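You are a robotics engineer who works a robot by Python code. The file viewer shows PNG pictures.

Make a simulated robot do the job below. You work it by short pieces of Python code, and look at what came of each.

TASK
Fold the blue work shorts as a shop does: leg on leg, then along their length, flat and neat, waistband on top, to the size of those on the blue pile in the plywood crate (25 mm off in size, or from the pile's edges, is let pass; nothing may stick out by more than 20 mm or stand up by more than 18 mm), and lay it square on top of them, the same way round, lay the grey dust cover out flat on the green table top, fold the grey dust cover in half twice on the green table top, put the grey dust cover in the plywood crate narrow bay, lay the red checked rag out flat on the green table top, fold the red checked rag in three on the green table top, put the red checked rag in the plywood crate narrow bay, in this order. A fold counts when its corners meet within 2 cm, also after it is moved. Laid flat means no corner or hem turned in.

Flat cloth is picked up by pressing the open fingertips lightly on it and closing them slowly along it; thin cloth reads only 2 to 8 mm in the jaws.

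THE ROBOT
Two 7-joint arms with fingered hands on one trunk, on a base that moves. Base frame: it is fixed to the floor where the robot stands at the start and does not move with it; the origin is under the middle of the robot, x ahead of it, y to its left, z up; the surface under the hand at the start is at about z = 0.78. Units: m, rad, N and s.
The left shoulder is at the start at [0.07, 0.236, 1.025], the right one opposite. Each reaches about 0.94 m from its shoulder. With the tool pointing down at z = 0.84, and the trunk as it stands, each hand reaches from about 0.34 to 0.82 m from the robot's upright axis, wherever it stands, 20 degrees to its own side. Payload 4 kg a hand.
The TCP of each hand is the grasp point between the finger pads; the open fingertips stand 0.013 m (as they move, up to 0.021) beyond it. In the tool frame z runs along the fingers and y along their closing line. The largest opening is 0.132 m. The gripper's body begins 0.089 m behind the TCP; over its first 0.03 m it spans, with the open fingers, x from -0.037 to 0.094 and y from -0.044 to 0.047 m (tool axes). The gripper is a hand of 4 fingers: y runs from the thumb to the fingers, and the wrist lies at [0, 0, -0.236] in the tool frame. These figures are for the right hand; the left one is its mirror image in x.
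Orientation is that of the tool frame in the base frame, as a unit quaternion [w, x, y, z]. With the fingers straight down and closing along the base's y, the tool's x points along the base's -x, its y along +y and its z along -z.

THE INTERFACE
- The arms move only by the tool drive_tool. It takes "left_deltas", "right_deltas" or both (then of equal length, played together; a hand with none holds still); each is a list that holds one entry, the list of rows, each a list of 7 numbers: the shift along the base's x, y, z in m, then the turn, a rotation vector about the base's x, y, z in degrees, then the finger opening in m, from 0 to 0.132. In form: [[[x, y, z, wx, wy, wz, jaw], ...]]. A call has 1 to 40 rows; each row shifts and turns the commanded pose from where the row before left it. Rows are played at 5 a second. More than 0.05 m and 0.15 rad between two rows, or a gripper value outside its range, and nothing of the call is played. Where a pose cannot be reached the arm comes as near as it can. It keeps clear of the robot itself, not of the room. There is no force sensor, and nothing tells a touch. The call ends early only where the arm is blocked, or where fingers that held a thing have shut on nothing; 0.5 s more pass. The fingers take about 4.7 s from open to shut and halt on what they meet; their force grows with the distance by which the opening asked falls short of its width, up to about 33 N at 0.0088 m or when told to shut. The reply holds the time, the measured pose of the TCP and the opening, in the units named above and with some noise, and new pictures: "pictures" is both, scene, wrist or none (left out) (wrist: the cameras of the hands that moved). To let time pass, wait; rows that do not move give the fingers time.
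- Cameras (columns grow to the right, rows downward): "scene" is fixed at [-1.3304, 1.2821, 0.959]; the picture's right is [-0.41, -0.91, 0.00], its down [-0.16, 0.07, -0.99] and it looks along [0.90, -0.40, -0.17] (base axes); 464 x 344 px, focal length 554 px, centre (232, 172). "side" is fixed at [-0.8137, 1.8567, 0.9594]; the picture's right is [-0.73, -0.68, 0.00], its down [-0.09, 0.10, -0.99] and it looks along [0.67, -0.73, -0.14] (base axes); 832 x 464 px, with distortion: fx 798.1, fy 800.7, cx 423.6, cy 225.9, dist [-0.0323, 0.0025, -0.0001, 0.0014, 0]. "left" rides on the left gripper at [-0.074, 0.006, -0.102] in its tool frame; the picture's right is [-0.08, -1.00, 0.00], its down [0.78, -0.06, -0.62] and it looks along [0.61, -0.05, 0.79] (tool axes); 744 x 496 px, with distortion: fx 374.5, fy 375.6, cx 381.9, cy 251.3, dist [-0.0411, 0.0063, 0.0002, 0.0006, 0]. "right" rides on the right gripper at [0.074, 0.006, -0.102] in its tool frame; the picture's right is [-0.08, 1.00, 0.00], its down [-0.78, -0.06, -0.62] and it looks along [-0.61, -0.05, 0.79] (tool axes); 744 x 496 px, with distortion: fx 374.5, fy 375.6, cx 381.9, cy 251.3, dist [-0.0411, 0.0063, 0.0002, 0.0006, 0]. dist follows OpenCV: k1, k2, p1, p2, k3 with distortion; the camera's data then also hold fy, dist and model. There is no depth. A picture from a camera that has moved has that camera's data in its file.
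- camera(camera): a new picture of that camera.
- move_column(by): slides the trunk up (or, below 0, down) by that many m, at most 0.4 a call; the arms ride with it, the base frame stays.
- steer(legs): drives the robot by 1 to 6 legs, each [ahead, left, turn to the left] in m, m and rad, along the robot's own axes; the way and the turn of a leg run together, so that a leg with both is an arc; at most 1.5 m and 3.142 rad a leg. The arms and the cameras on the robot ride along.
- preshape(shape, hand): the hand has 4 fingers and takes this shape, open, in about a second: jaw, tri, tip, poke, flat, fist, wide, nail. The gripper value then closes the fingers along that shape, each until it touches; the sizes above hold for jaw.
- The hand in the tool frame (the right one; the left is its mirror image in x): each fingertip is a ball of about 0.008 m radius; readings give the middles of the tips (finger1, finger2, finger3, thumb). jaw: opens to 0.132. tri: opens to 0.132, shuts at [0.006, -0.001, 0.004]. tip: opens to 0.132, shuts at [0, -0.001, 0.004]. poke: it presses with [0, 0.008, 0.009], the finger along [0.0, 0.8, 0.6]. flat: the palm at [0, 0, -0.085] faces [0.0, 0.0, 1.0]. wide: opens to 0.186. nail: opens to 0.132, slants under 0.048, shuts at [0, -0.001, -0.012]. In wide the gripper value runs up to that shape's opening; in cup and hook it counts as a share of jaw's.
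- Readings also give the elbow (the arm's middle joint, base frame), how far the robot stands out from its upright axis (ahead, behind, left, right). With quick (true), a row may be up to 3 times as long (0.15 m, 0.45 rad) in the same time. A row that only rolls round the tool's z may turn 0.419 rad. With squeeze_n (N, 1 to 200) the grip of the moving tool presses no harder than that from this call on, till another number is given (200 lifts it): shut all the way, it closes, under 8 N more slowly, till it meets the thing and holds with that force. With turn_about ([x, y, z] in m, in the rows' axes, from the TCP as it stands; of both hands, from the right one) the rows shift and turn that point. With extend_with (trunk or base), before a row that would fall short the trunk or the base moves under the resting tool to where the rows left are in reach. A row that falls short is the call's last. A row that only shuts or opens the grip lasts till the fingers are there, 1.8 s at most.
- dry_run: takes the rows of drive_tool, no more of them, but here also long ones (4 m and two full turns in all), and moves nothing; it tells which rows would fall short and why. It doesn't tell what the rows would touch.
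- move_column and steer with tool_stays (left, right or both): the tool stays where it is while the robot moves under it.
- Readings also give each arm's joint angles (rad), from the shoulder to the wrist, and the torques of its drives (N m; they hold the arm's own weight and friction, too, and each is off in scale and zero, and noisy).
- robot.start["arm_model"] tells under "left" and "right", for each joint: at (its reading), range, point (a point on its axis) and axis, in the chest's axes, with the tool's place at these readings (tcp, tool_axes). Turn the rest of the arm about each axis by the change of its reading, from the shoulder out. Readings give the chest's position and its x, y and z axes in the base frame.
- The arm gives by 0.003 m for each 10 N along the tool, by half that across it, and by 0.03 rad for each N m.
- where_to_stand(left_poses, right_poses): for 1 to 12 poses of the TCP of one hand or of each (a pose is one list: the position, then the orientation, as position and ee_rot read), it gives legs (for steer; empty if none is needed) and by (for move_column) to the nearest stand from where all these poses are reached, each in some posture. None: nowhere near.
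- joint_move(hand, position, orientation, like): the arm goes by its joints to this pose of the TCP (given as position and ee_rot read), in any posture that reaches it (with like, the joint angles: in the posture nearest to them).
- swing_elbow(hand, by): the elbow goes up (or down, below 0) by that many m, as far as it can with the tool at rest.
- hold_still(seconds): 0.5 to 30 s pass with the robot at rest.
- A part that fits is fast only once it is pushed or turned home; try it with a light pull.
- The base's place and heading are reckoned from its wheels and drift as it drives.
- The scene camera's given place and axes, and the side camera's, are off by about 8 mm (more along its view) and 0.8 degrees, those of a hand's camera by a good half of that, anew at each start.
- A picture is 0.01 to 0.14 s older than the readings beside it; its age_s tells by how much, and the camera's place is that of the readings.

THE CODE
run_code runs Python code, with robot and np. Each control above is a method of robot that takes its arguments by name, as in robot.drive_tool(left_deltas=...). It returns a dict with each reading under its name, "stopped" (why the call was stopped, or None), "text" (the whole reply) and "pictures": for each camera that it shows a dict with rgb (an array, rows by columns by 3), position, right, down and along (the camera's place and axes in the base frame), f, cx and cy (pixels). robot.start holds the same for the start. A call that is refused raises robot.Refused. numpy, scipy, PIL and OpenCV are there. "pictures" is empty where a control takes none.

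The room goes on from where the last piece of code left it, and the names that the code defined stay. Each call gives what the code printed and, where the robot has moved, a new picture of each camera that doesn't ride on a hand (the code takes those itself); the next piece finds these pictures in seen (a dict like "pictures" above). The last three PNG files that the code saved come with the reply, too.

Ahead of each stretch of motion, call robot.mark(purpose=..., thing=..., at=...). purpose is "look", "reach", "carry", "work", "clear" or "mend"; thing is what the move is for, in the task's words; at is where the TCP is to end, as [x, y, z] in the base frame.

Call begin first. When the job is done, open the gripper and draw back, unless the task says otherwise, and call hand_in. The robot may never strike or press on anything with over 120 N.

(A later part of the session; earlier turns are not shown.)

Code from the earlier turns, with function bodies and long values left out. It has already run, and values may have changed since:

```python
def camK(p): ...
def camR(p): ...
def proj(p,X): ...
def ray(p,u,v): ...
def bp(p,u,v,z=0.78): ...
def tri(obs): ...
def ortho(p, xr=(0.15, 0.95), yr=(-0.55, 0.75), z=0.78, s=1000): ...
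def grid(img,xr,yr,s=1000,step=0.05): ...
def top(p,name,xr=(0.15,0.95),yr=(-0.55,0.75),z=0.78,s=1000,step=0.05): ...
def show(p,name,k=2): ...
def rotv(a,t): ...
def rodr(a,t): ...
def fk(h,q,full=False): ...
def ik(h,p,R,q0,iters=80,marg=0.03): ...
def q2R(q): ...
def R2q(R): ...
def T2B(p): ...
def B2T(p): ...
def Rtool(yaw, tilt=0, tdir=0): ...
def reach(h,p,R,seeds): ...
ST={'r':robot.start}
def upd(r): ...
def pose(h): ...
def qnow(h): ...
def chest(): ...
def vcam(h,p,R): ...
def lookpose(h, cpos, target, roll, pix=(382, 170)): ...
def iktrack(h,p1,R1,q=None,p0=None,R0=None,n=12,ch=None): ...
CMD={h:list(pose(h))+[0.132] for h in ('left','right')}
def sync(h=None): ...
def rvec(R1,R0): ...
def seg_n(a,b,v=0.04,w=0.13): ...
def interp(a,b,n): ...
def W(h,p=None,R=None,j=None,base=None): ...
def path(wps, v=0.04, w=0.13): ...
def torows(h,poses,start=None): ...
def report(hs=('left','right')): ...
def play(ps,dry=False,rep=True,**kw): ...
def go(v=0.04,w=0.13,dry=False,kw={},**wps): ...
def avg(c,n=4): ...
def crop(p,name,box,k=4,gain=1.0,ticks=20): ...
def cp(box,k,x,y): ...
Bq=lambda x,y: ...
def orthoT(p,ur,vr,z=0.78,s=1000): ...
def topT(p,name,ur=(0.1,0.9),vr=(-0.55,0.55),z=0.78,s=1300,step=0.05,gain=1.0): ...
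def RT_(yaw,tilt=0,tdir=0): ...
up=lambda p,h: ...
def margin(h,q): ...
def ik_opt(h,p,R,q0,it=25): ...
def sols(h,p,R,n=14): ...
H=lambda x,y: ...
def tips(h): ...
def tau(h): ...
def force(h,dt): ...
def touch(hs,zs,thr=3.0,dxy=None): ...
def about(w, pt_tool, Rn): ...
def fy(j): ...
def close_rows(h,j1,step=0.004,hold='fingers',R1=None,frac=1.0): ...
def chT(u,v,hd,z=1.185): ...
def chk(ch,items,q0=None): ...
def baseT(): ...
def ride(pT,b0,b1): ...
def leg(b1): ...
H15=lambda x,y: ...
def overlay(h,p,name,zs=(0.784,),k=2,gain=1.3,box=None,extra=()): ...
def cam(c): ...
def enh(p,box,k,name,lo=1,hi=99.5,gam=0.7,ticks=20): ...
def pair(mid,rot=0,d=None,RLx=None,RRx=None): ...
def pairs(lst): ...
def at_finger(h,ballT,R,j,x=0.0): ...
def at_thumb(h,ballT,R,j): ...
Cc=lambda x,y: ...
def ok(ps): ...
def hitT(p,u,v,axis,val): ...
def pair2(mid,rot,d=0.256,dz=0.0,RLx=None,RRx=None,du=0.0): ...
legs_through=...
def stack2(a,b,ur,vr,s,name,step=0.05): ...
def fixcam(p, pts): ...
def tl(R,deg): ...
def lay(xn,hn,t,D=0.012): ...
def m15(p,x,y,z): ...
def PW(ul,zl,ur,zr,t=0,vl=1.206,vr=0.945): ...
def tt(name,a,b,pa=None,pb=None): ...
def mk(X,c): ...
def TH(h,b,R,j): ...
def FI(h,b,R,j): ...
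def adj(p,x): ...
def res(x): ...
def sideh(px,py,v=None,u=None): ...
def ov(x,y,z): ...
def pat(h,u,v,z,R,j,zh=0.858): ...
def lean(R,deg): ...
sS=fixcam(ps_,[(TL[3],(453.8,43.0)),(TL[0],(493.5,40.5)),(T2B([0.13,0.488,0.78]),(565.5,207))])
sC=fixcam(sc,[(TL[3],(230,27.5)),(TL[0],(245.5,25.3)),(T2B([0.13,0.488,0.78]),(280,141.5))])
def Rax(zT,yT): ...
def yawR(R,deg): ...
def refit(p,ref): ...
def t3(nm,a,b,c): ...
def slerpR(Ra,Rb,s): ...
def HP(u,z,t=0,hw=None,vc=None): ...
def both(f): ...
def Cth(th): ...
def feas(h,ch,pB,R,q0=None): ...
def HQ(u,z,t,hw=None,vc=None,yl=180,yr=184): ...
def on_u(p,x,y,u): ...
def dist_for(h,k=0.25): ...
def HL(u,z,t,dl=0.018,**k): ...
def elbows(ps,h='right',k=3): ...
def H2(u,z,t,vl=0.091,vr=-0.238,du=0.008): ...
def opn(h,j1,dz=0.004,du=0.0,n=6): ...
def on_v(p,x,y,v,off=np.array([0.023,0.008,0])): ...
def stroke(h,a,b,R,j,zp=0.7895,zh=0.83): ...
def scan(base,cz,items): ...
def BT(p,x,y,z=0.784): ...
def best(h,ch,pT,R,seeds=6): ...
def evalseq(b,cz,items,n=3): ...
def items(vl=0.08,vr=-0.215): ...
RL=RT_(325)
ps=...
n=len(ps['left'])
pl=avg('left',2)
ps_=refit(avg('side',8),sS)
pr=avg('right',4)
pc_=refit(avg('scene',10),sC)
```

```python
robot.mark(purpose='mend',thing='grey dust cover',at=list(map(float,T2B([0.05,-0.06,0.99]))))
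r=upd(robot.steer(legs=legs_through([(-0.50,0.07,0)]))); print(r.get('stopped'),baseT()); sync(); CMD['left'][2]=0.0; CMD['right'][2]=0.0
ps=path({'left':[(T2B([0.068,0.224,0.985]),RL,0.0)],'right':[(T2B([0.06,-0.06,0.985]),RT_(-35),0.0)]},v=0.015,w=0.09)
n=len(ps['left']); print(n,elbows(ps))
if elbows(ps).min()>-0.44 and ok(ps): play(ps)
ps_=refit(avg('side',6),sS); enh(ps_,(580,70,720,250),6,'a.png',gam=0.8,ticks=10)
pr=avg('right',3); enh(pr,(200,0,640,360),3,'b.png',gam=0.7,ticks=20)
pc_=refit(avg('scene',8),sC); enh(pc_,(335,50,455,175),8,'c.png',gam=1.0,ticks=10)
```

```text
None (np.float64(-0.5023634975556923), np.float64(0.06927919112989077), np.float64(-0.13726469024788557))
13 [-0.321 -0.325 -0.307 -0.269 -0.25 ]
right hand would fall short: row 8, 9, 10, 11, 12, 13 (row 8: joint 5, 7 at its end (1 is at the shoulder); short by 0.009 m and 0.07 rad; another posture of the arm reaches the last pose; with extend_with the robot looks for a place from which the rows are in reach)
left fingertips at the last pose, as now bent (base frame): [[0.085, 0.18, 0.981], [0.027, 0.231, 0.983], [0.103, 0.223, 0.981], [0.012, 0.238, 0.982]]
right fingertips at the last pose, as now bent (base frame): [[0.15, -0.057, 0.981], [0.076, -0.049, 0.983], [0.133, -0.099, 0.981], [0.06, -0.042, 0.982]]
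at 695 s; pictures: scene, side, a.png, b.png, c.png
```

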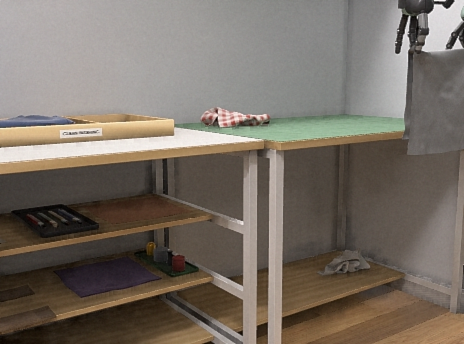

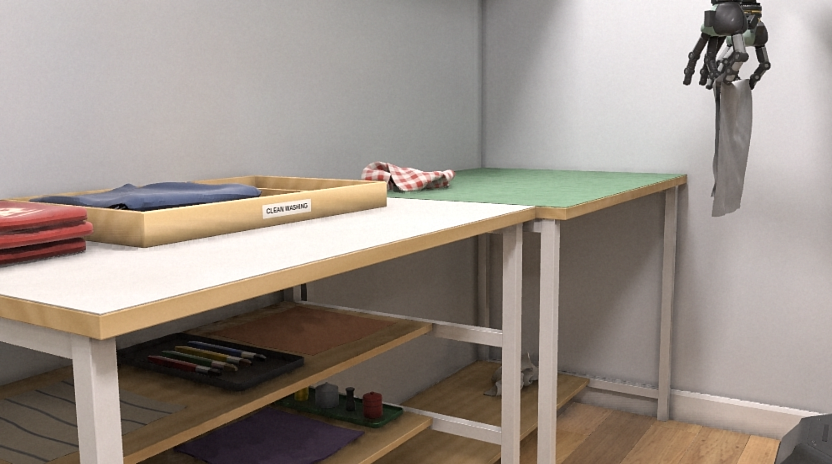

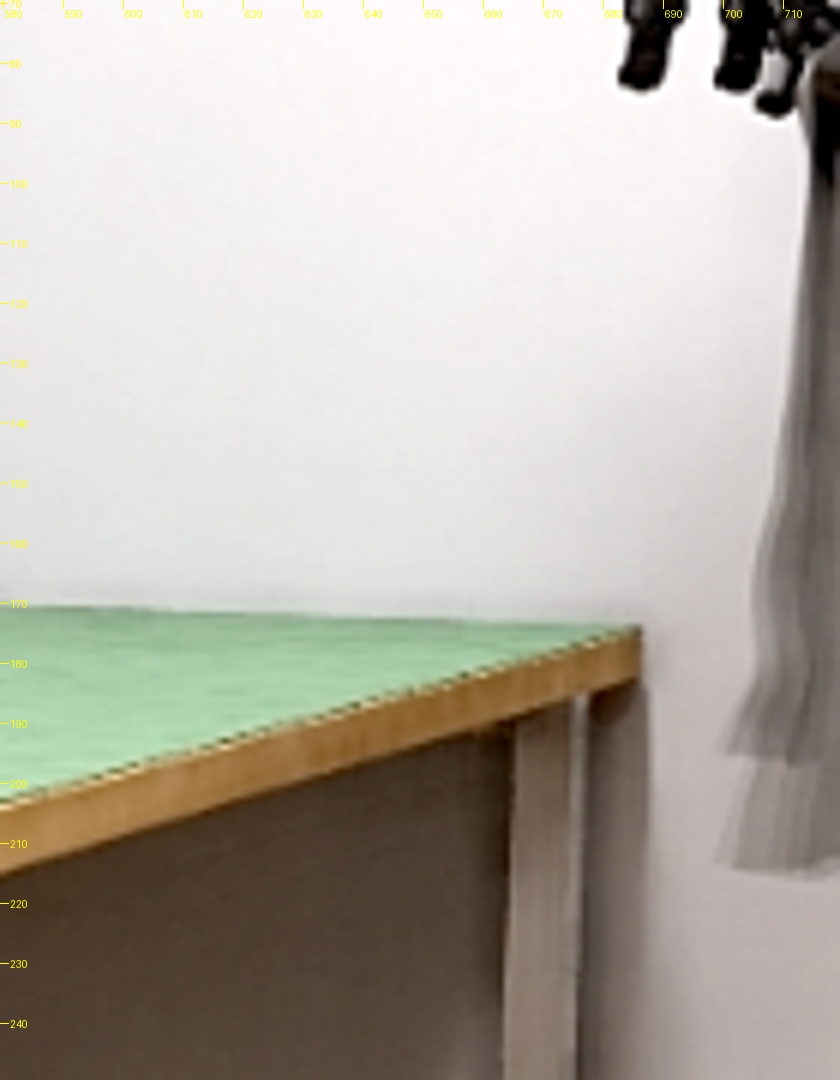

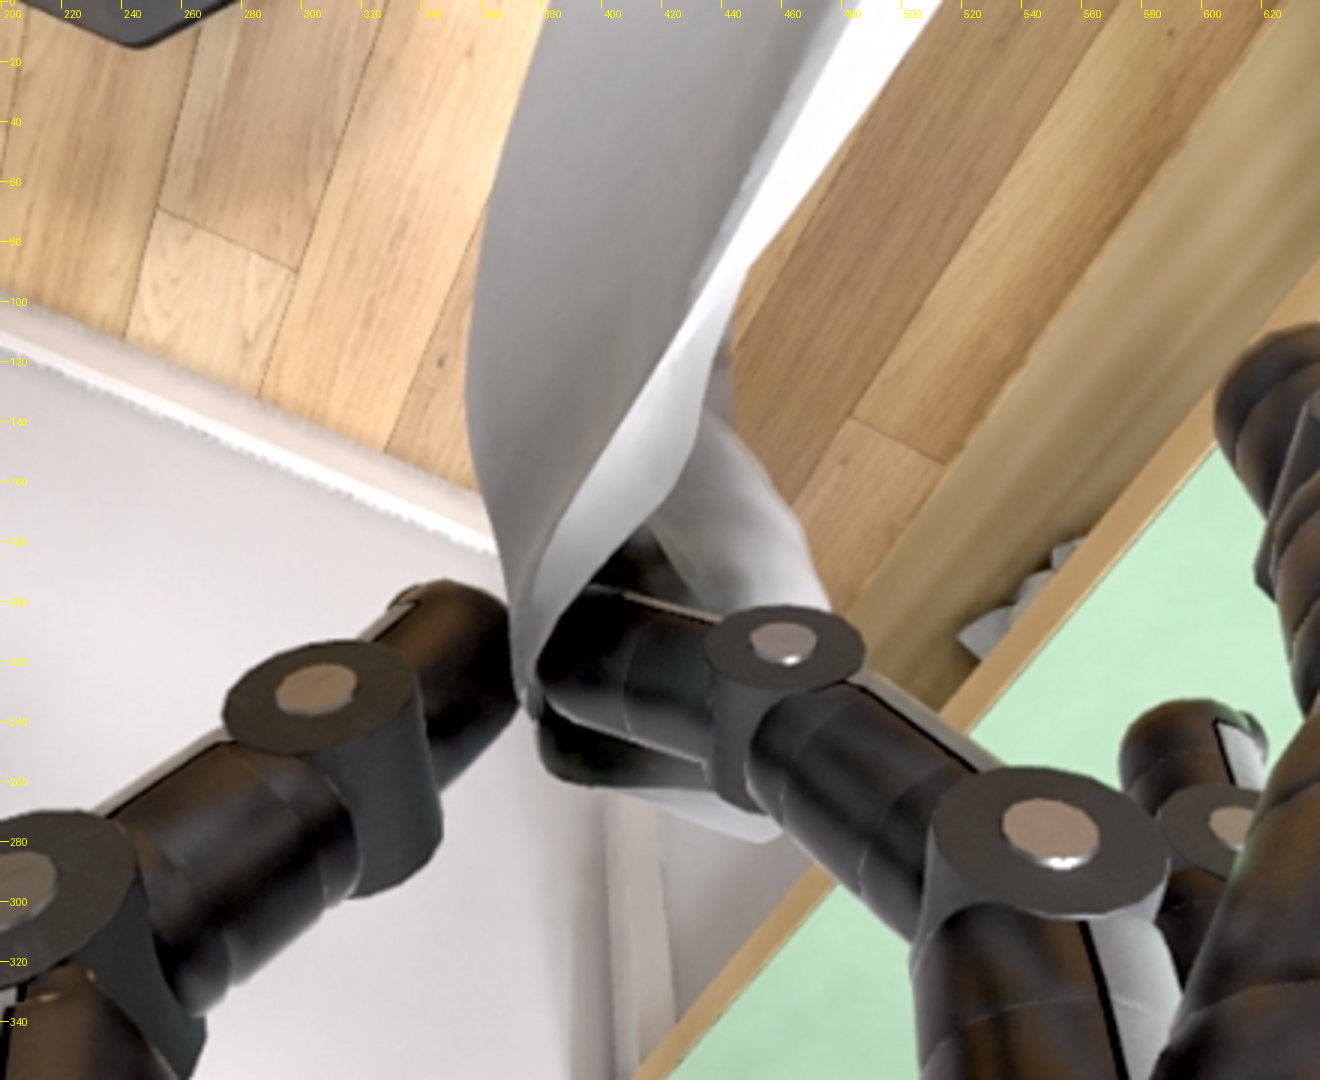

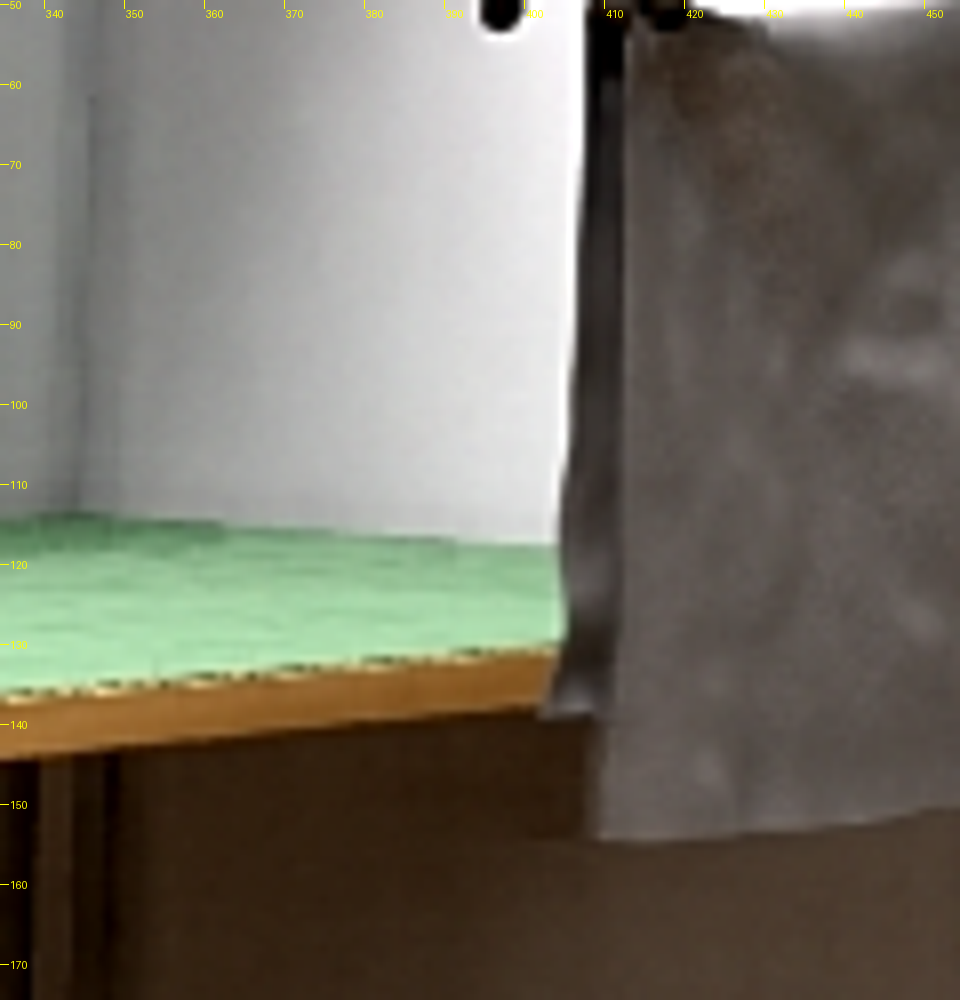

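```python
cz=ST['r']['chest position'][2]
def q7s(b,cz,h,seq):
    ch=chT(*b,cz); q=None; o=[]
    for pT,R in seq:
        q,e,m=feas(h,ch,T2B(pT),R,q); o.append((round(float(e),3),round(float(m),2),np.round(q[4:],2).tolist()))
    return o
for b in [(-0.50,0.07,0),(-0.50,0.19,0),(-0.52,0.22,0),(-0.52,0.24,-8)]:
    print(b,q7s(b,cz,'right',[([0.0,-0.06,1.0],RT_(10)),([0.06,-0.06,0.985],RT_(-20)),([0.06,-0.06,0.985],RT_(-35))]),q7s(b,cz,'left',[([0.068,0.224,0.985],RL)]))
```

```text
(-0.5, 0.07, 0) [(0.0, 0.23, [-1.18, 0.39, 2.77]), (0.012, 0.03, [-1.44, 0.29, 2.97]), (0.058, 0.03, [-1.44, 0.45, 2.97])] [(0.0, 0.33, [-1.14, 0.45, 2.13])]
(-0.5, 0.19, 0) [(0.0, 0.23, [-1.23, 0.36, 2.51]), (0.0, 0.12, [-1.28, 0.36, 2.88]), (0.022, 0.03, [-1.44, 0.31, 2.97])] [(0.0, 0.35, [-1.12, 0.51, 2.29])]
(-0.52, 0.22, 0) [(0.0, 0.21, [-1.25, 0.37, 2.39]), (0.0, 0.19, [-1.27, 0.38, 2.78]), (0.001, 0.03, [-1.44, 0.27, 2.97])] [(0.0, 0.35, [-1.12, 0.58, 2.26])]
(-0.52, 0.24, -8) [(0.0, 0.26, [-1.2, 0.43, 2.31]), (0.0, 0.23, [-1.24, 0.46, 2.68]), (0.0, 0.09, [-1.31, 0.41, 2.91])] [(0.0, 0.33, [-1.13, 0.51, 2.35])]
at 695 s; pictures: none, as the robot has not moved
```

```python
robot.mark(purpose='work',thing='grey dust cover',at=list(map(float,T2B([0.06,-0.02,0.98]))))
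r=upd(robot.steer(legs=legs_through([(-0.50,0.25,0)]))); print(r.get('stopped'),baseT()); sync(); CMD['left'][2]=0.0; CMD['right'][2]=0.0
ps=path({'left':[(T2B([0.0,0.285,1.0]),RL,0.0),(T2B([0.075,0.265,0.975]),RL,0.0)],'right':[(T2B([-0.008,0.0,1.0]),RT_(5),0.0),(T2B([0.065,-0.02,0.975]),RT_(-24),0.0)]},v=[0.018,0.012],w=0.09)
n=len(ps['left']); print(n,elbows(ps))
if elbows(ps).min()>-0.44 and ok(ps): play(ps)
ps_=refit(avg('side',6),sS); enh(ps_,(570,80,710,260),6,'a.png',gam=0.8,ticks=10)
pr=avg('right',3); enh(pr,(200,0,640,360),3,'b.png',gam=0.7,ticks=20)
pc_=refit(avg('scene',8),sC); enh(pc_,(335,55,455,180),8,'c.png',gam=1.0,ticks=10)
```

```text
None (np.float64(-0.5000215423549138), np.float64(0.2483924660311039), np.float64(-0.12491260418054573))
16 [-0.173 -0.19  -0.202 -0.194 -0.186 -0.182]
every row is in reach
left fingertips at the last pose, as now bent (base frame): [[0.084, 0.221, 0.971], [0.026, 0.272, 0.974], [0.102, 0.264, 0.972], [0.011, 0.279, 0.973]]
right fingertips at the last pose, as now bent (base frame): [[0.147, -0.002, 0.971], [0.073, -0.009, 0.972], [0.138, -0.047, 0.971], [0.055, -0.005, 0.971]]
left pos [0.0221 0.2738 0.9755] T [0.0753 0.2642 0.9755] err [ 0.5 -0.8  0.5] roterr [ 0.2 -0.   0. ] jaw 0.0076 q [ 2.02  0.07 -2.15  1.42 -1.1   0.52  2.31] elbowT [-0.11  0.48  1.38]
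right pos [ 0.0675 -0.0077  0.974 ] T [ 0.0647 -0.0208  0.974 ] err [-0.2 -0.8 -1. ] roterr [-0.  -0.2  0. ] jaw 0.0072 q [ 2.05  0.66 -2.17  1.65 -1.25  0.35  2.92] elbowT [-0.17 -0.18  1.36]
t 701.8 base [-0.5439, 0.145, 0.194] chest [-0.5369, 0.1434, 1.2393]
at 703 s; pictures: scene, side, a.png, b.png, c.png
```

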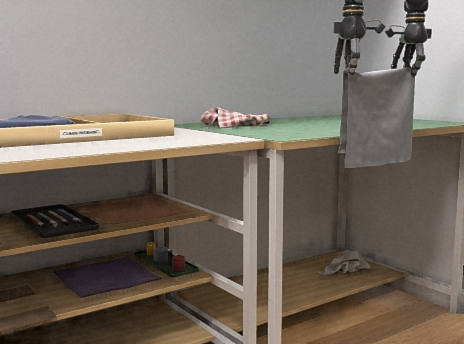

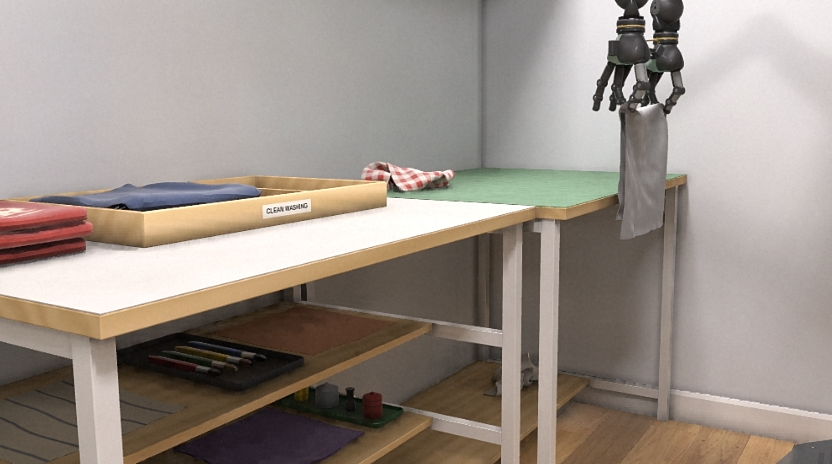

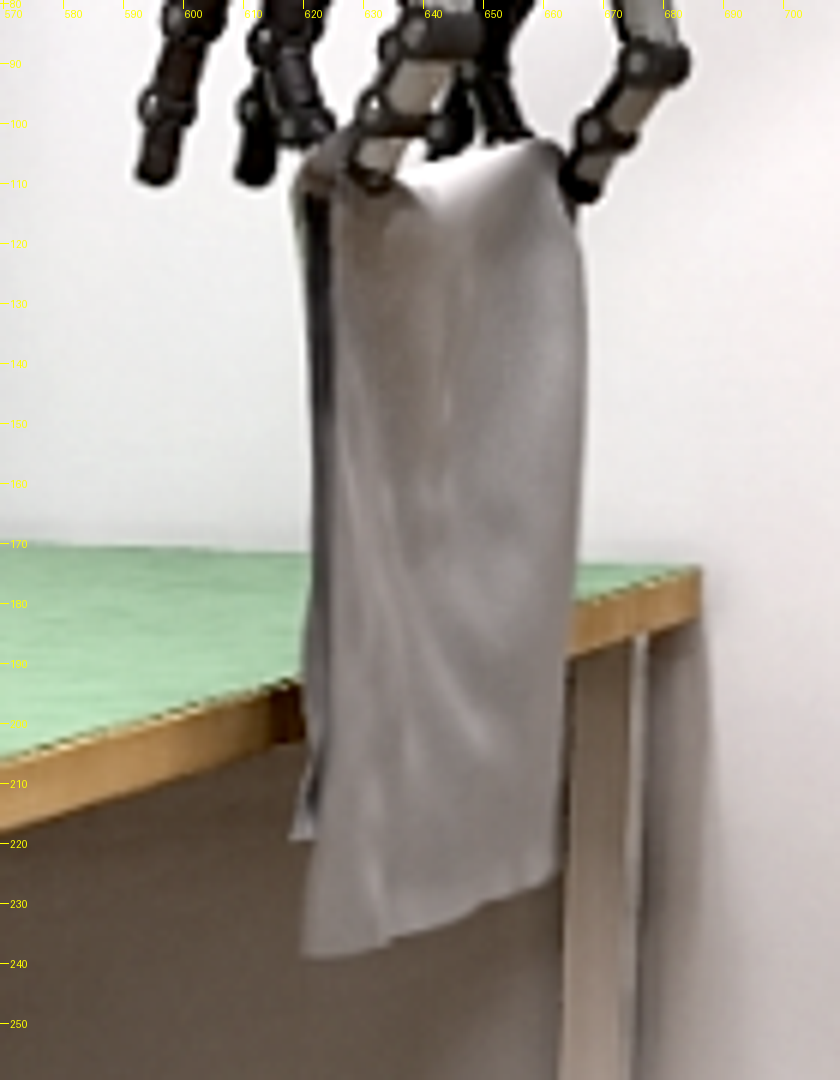

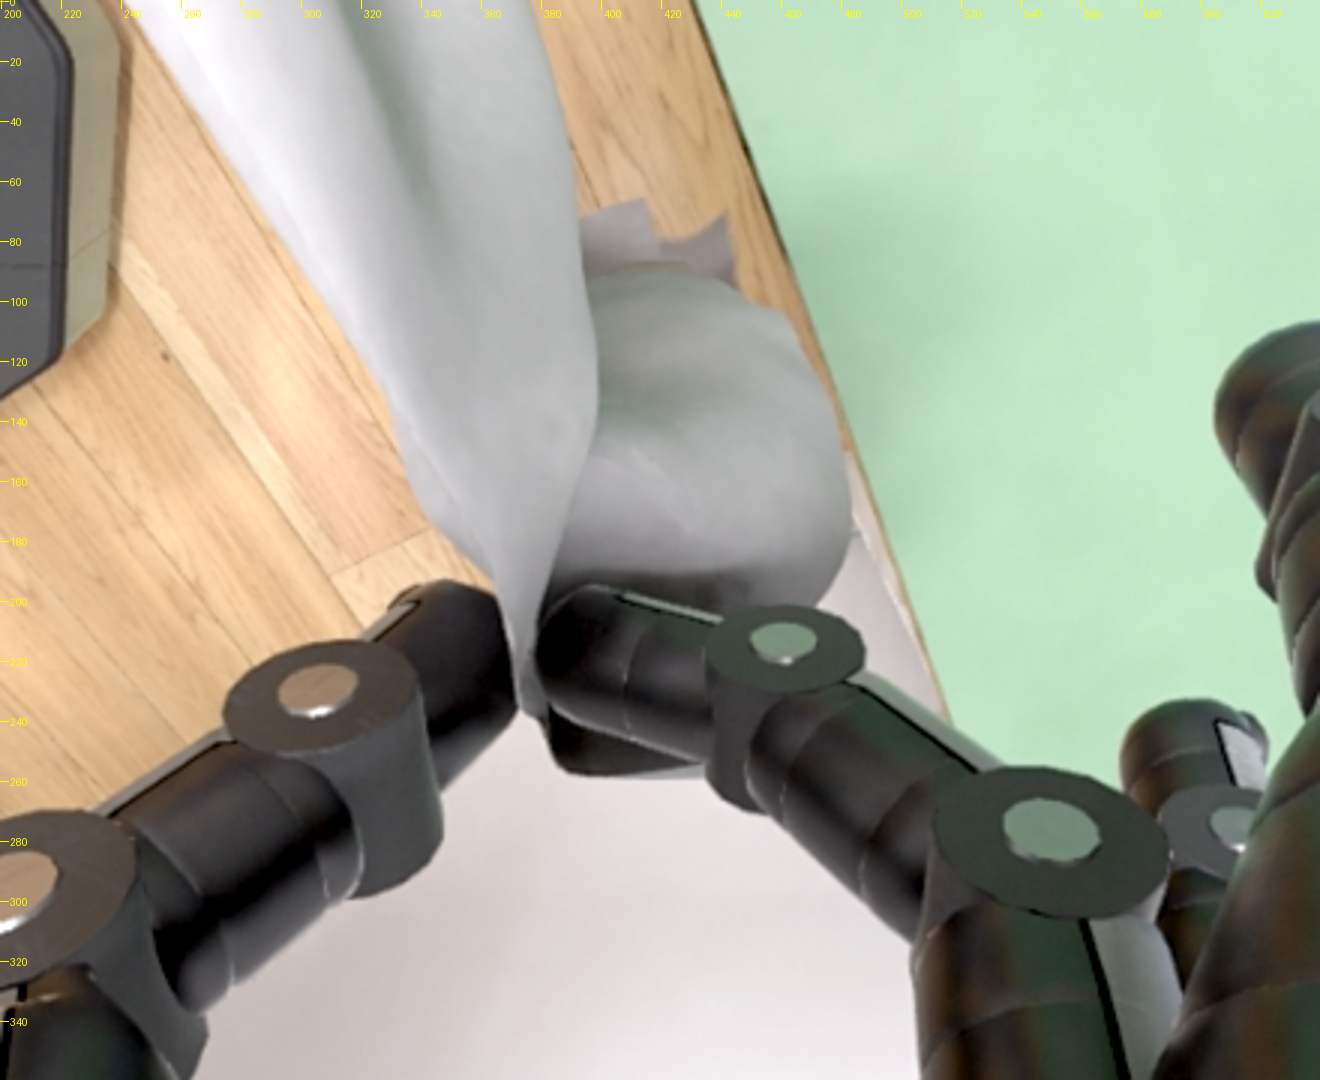

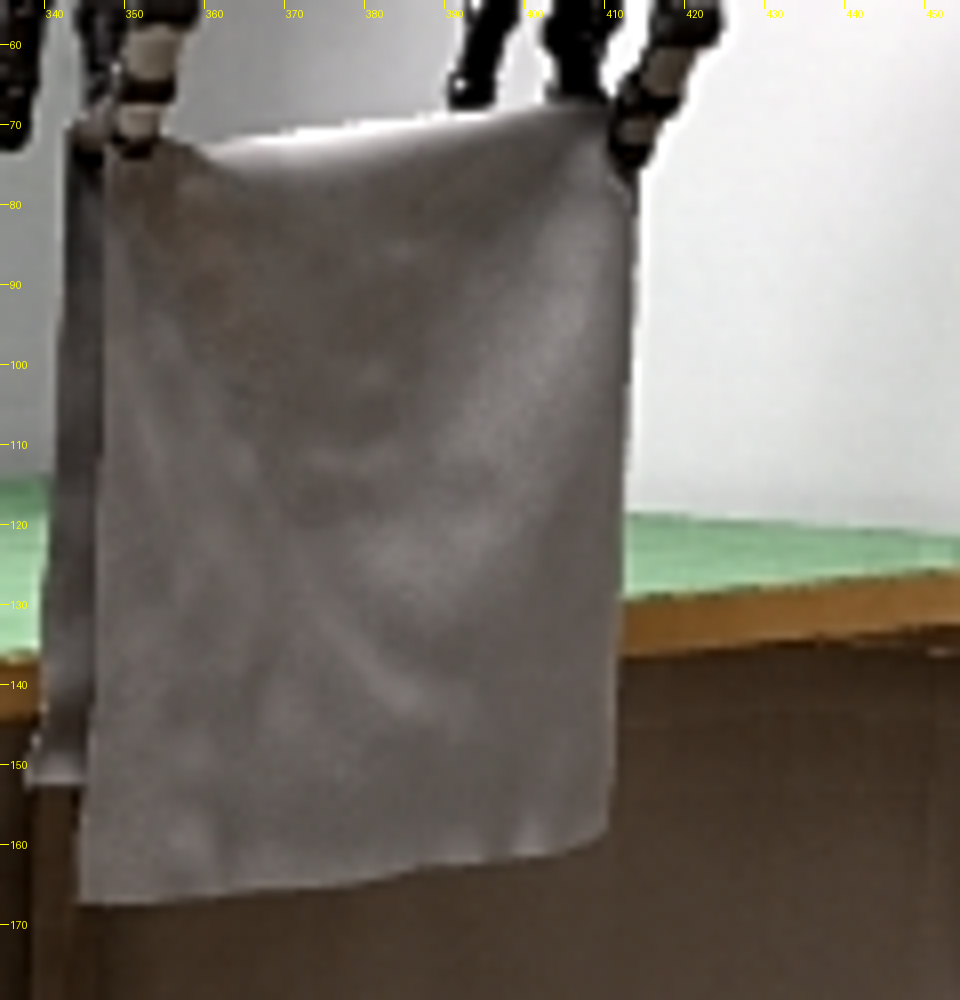

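```python
robot.mark(purpose='work',thing='grey dust cover',at=list(map(float,T2B([0.14,0.02,0.865]))))
ps=path({'left':[(T2B([0.06,0.205,0.87]),RL,0.0),(T2B([0.10,0.255,0.865]),RL,0.0),(T2B([0.135,0.30,0.865]),RL,0.0),(T2B([0.16,0.305,0.865]),RL,0.0)],
         'right':[(T2B([0.05,-0.08,0.87]),RT_(-24),0.0),(T2B([0.09,-0.03,0.865]),RT_(-22),0.0),(T2B([0.125,0.015,0.865]),RT_(-20),0.0),(T2B([0.15,0.02,0.865]),RT_(-20),0.0)]},v=[0.016,0.008,0.008,0.008],w=0.09)
n=len(ps['left']); print(n,elbows(ps))
if elbows(ps).min()>-0.44 and ok(ps): play(ps)
ps_=refit(avg('side',6),sS); enh(ps_,(550,120,690,300),6,'a.png',gam=0.8,ticks=10)
pr=avg('right',3); enh(pr,(200,0,640,360),3,'b.png',gam=0.7,ticks=20)
pc_=refit(avg('scene',8),sC); enh(pc_,(300,85,430,215),8,'c.png',gam=1.0,ticks=10)
```

```text
29 [-0.202 -0.218 -0.221 -0.205 -0.188 -0.17  -0.151 -0.13  -0.11  -0.096]
every row is in reach
left fingertips at the last pose, as now bent (base frame): [[0.16, 0.278, 0.861], [0.102, 0.328, 0.863], [0.178, 0.32, 0.861], [0.086, 0.335, 0.862]]
right fingertips at the last pose, as now bent (base frame): [[0.222, 0.06, 0.86], [0.149, 0.048, 0.862], [0.216, 0.014, 0.86], [0.131, 0.05, 0.861]]
left pos [0.0978 0.3306 0.8651] T [0.1607 0.305  0.8651] err [0.7 0.2 0.1] roterr [0.1 0.1 0. ] jaw 0.0076 q [ 1.71 -0.03 -2.23  0.89 -1.11  0.51  1.96] elbowT [-0.09  0.45  1.27]
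right pos [0.1431 0.0491 0.8642] T [0.1499 0.0201 0.8642] err [-0.1  0.1 -0.8] roterr [ 0.1 -0.2  0.1] jaw 0.0072 q [ 1.7   0.4  -2.07  1.12 -1.2   0.29  2.67] elbowT [-0.1  -0.1   1.26]
t 710.1 base [-0.5439, 0.145, 0.194] chest [-0.5362, 0.1437, 1.2382]
at 710 s; pictures: scene, side, a.png, b.png, c.png
```

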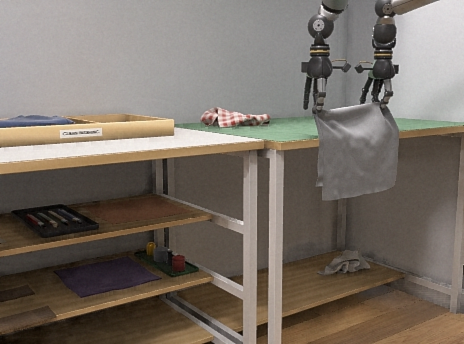

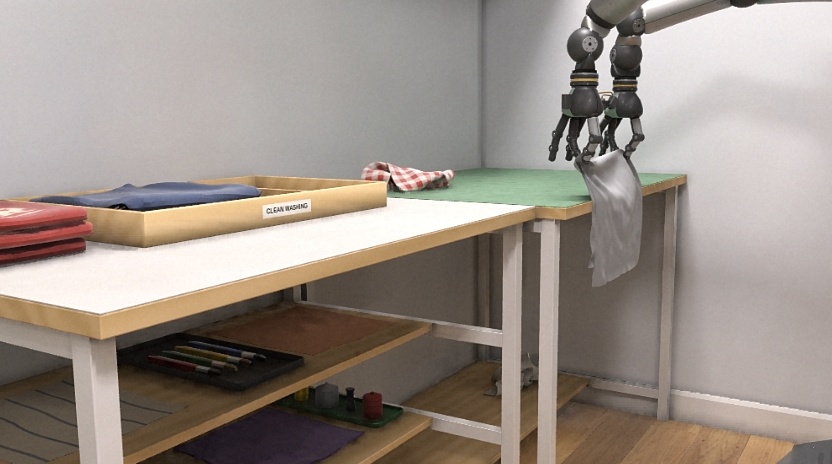

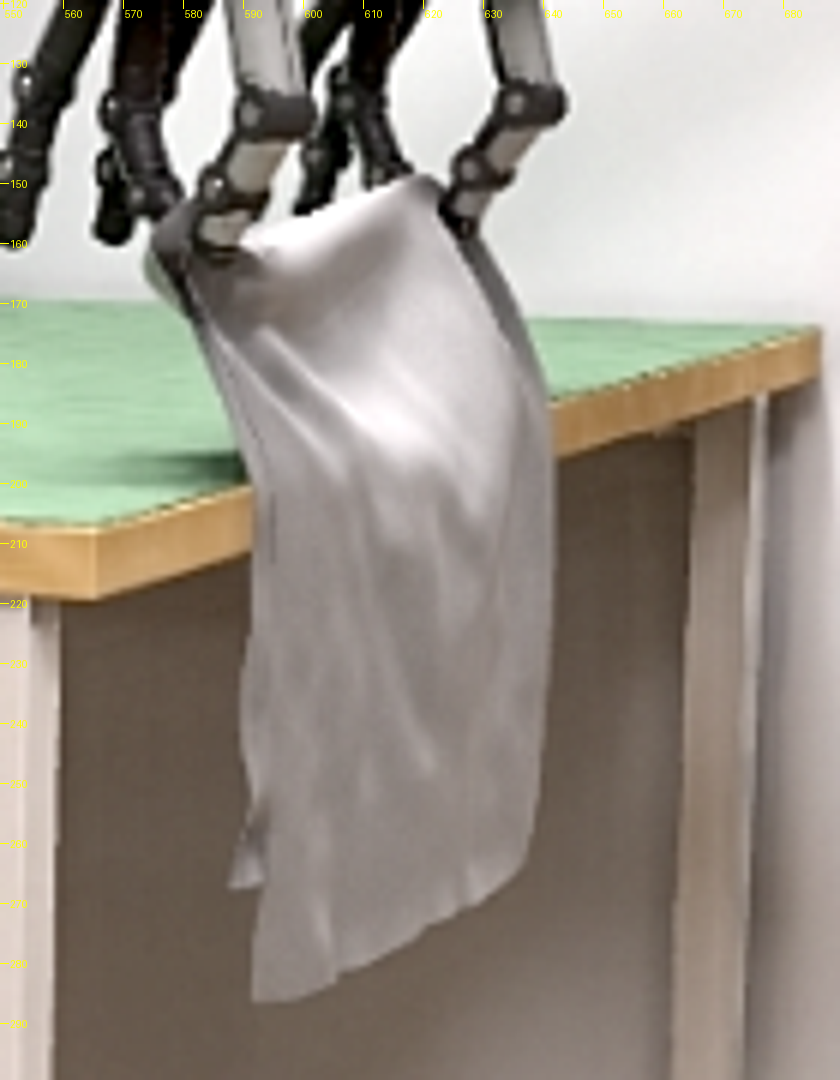

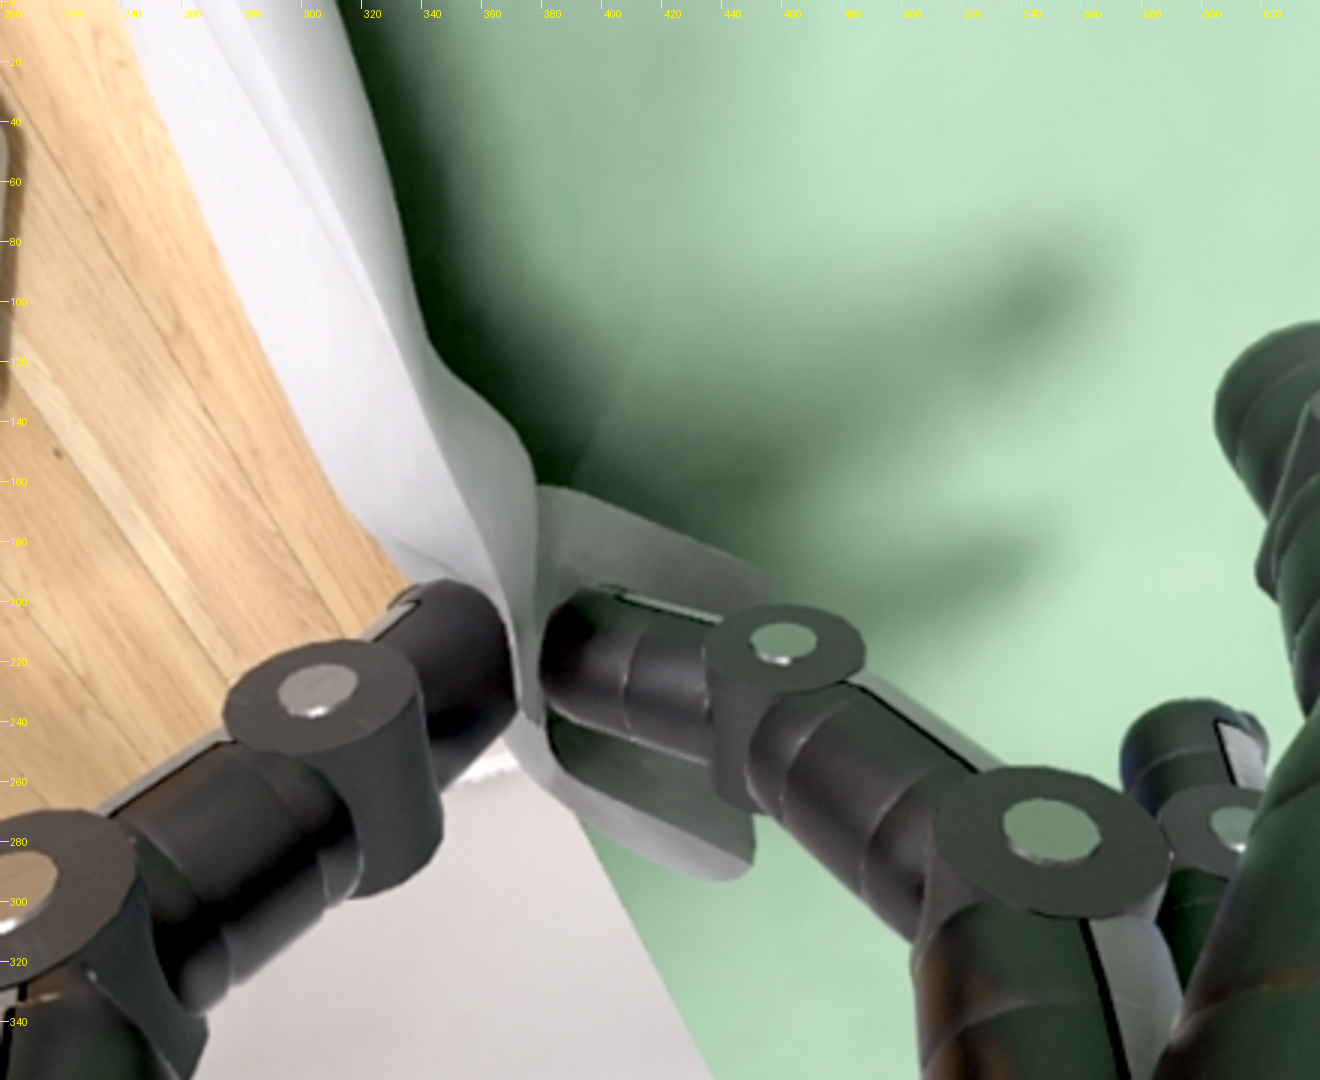

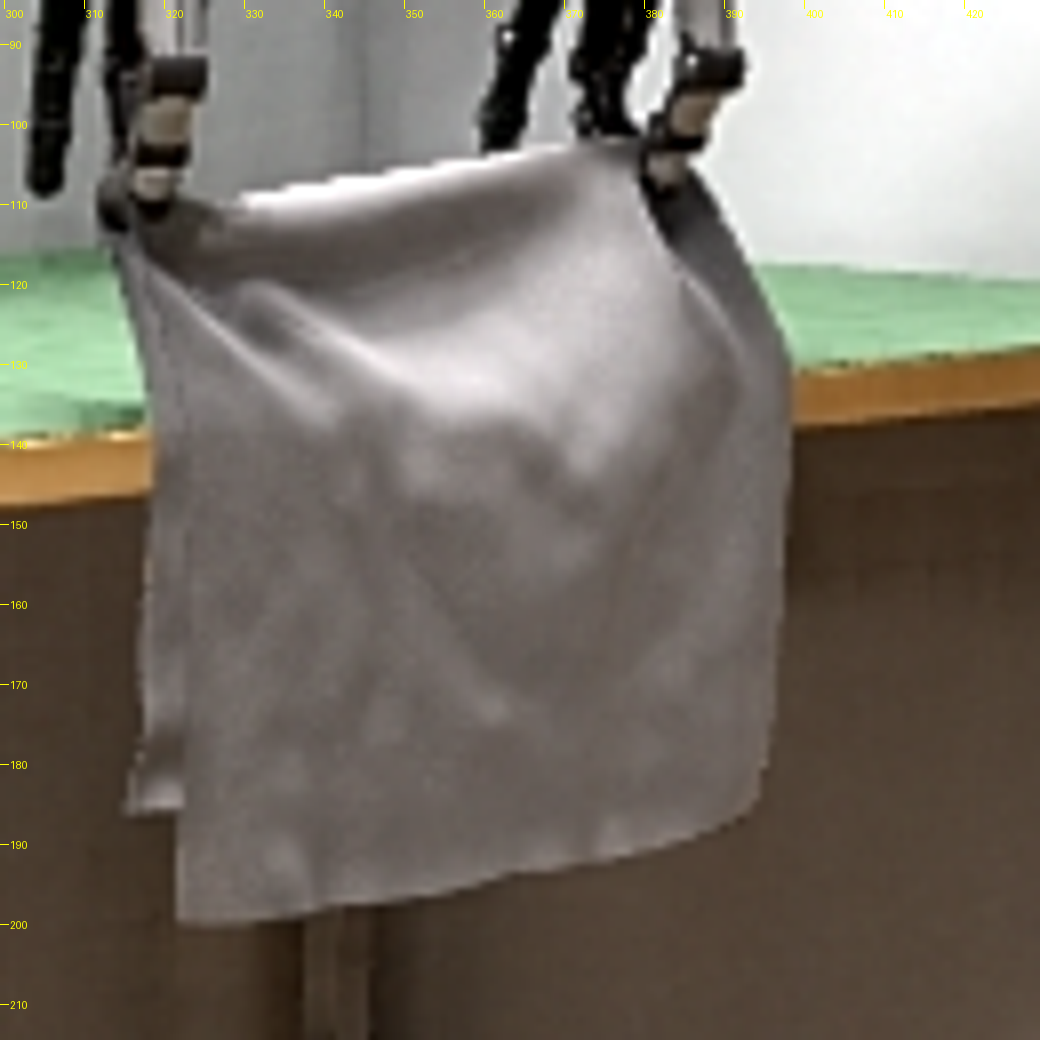

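```python
def bpu(p,x,y,u):
    a=B2T(bp(p,x,y,0.0)); o=B2T(np.array(p['position'])); 
    b=B2T(bp(p,x,y,o[2]-0.1)) if True else a
    d=b-o; return np.round(o+d*(u-o[0])/d[0],3)
for nm,q in [('L edge',(318.5,140)),('R edge',(398.5,131)),('L low',(322,199.5)),('L low2',(315,186)),('R low',(394,184))]:
    print(nm,bpu(pc_,*q,0.125))
for h in ['left','right']: print(h,np.round(proj(pc_,pose(h)[0]),1))
pr=avg('right',6); enh(pr,(280,100,520,320),6,'b.png',gam=0.7,ticks=20)
```

```text
L edge [0.125 0.338 0.769]
R edge [ 0.125 -0.04   0.771]
L low [0.125 0.319 0.584]
L low2 [0.125 0.35  0.63 ]
R low [ 0.125 -0.027  0.589]
left [318.3 106.8]
right [381.9 103.6]
at 710 s; pictures: b.png
```

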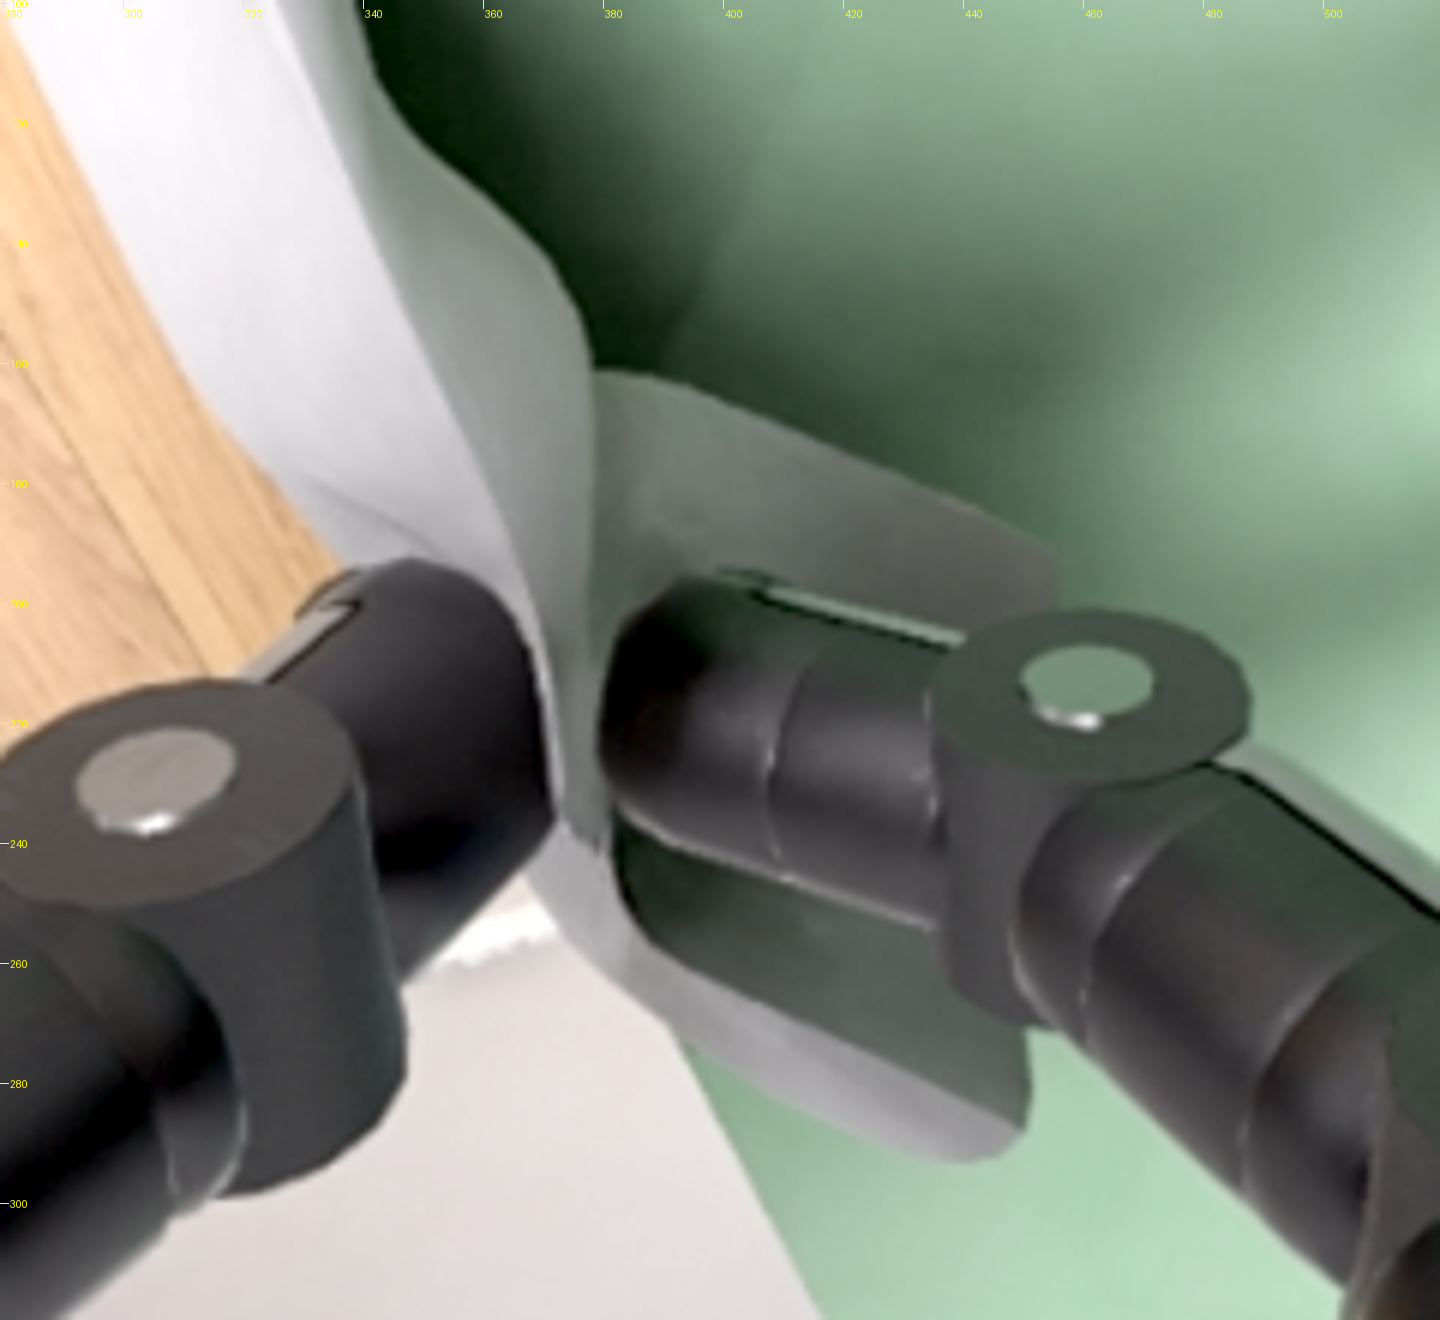

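```python
for q in [(378,161),(420,175),(456,194),(450,288),(392,272),(340,112),(372,145)]:
    print(q,[BT(pr,*q,z).tolist() for z in (0.783,0.80,0.82,0.84)])
print(B2T(np.array(pr['position'])))
```

```text
(378, 161) [[0.142, 0.007, 0.783], [0.145, 0.014, 0.8], [0.149, 0.022, 0.82], [0.153, 0.03, 0.84]]
(420, 175) [[0.159, -0.01, 0.783], [0.161, -0.001, 0.8], [0.163, 0.009, 0.82], [0.165, 0.019, 0.84]]
(456, 194) [[0.174, -0.029, 0.783], [0.174, -0.019, 0.8], [0.174, -0.007, 0.82], [0.175, 0.005, 0.84]]
(450, 288) [[0.148, -0.098, 0.783], [0.151, -0.081, 0.8], [0.154, -0.062, 0.82], [0.157, -0.042, 0.84]]
(392, 272) [[0.117, -0.068, 0.783], [0.123, -0.054, 0.8], [0.129, -0.038, 0.82], [0.136, -0.022, 0.84]]
(340, 112) [[0.135, 0.038, 0.783], [0.139, 0.042, 0.8], [0.144, 0.047, 0.82], [0.149, 0.052, 0.84]]
(372, 145) [[0.143, 0.016, 0.783], [0.146, 0.022, 0.8], [0.15, 0.03, 0.82], [0.153, 0.037, 0.84]]
[0.1784 0.0835 0.9695]
at 710 s; pictures: none, as the robot has not moved
```

```python
ps=path({'left':[(T2B([0.165,0.345,0.855]),RL,0.0),(T2B([0.172,0.378,0.85]),RL,0.0)],
         'right':[(T2B([0.155,0.06,0.855]),RT_(-24),0.0),(T2B([0.162,0.093,0.85]),RT_(-28),0.0)]},v=0.007,w=0.09)
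if ok(ps): play(ps)
ps_=refit(avg('side',6),sS); enh(ps_,(530,120,670,300),6,'a.png',gam=0.8,ticks=10)
pr=avg('right',4); enh(pr,(240,60,560,340),4,'b.png',gam=0.7,ticks=20)
pc_=refit(avg('scene',8),sC); enh(pc_,(280,85,410,215),8,'c.png',gam=1.0,ticks=10)
```

```text
every row is in reach
left fingertips at the last pose, as now bent (base frame): [[0.157, 0.351, 0.846], [0.099, 0.402, 0.848], [0.176, 0.394, 0.846], [0.084, 0.409, 0.847]]
right fingertips at the last pose, as now bent (base frame): [[0.221, 0.122, 0.845], [0.146, 0.121, 0.847], [0.208, 0.078, 0.845], [0.129, 0.126, 0.846]]
left pos [0.0951 0.4034 0.8503] T [0.1723 0.3769 0.8503] err [ 0.5 -1.   0.3] roterr [0.1 0.1 0. ] jaw 0.0076 q [ 1.68  0.11 -2.2   0.91 -1.12  0.45  1.83] elbowT [-0.08  0.49  1.25]
right pos [0.1407 0.122  0.8491] T [0.1619 0.0921 0.8491] err [ 0.1 -0.9 -0.9] roterr [-0.  -0.2  0.3] jaw 0.0072 q [ 1.63  0.22 -2.01  0.96 -1.24  0.28  2.83] elbowT [-0.09 -0.04  1.24]
t 713.5 base [-0.5439, 0.145, 0.194] chest [-0.5364, 0.1442, 1.2353]
at 714 s; pictures: scene, side, a.png, b.png, c.png
```

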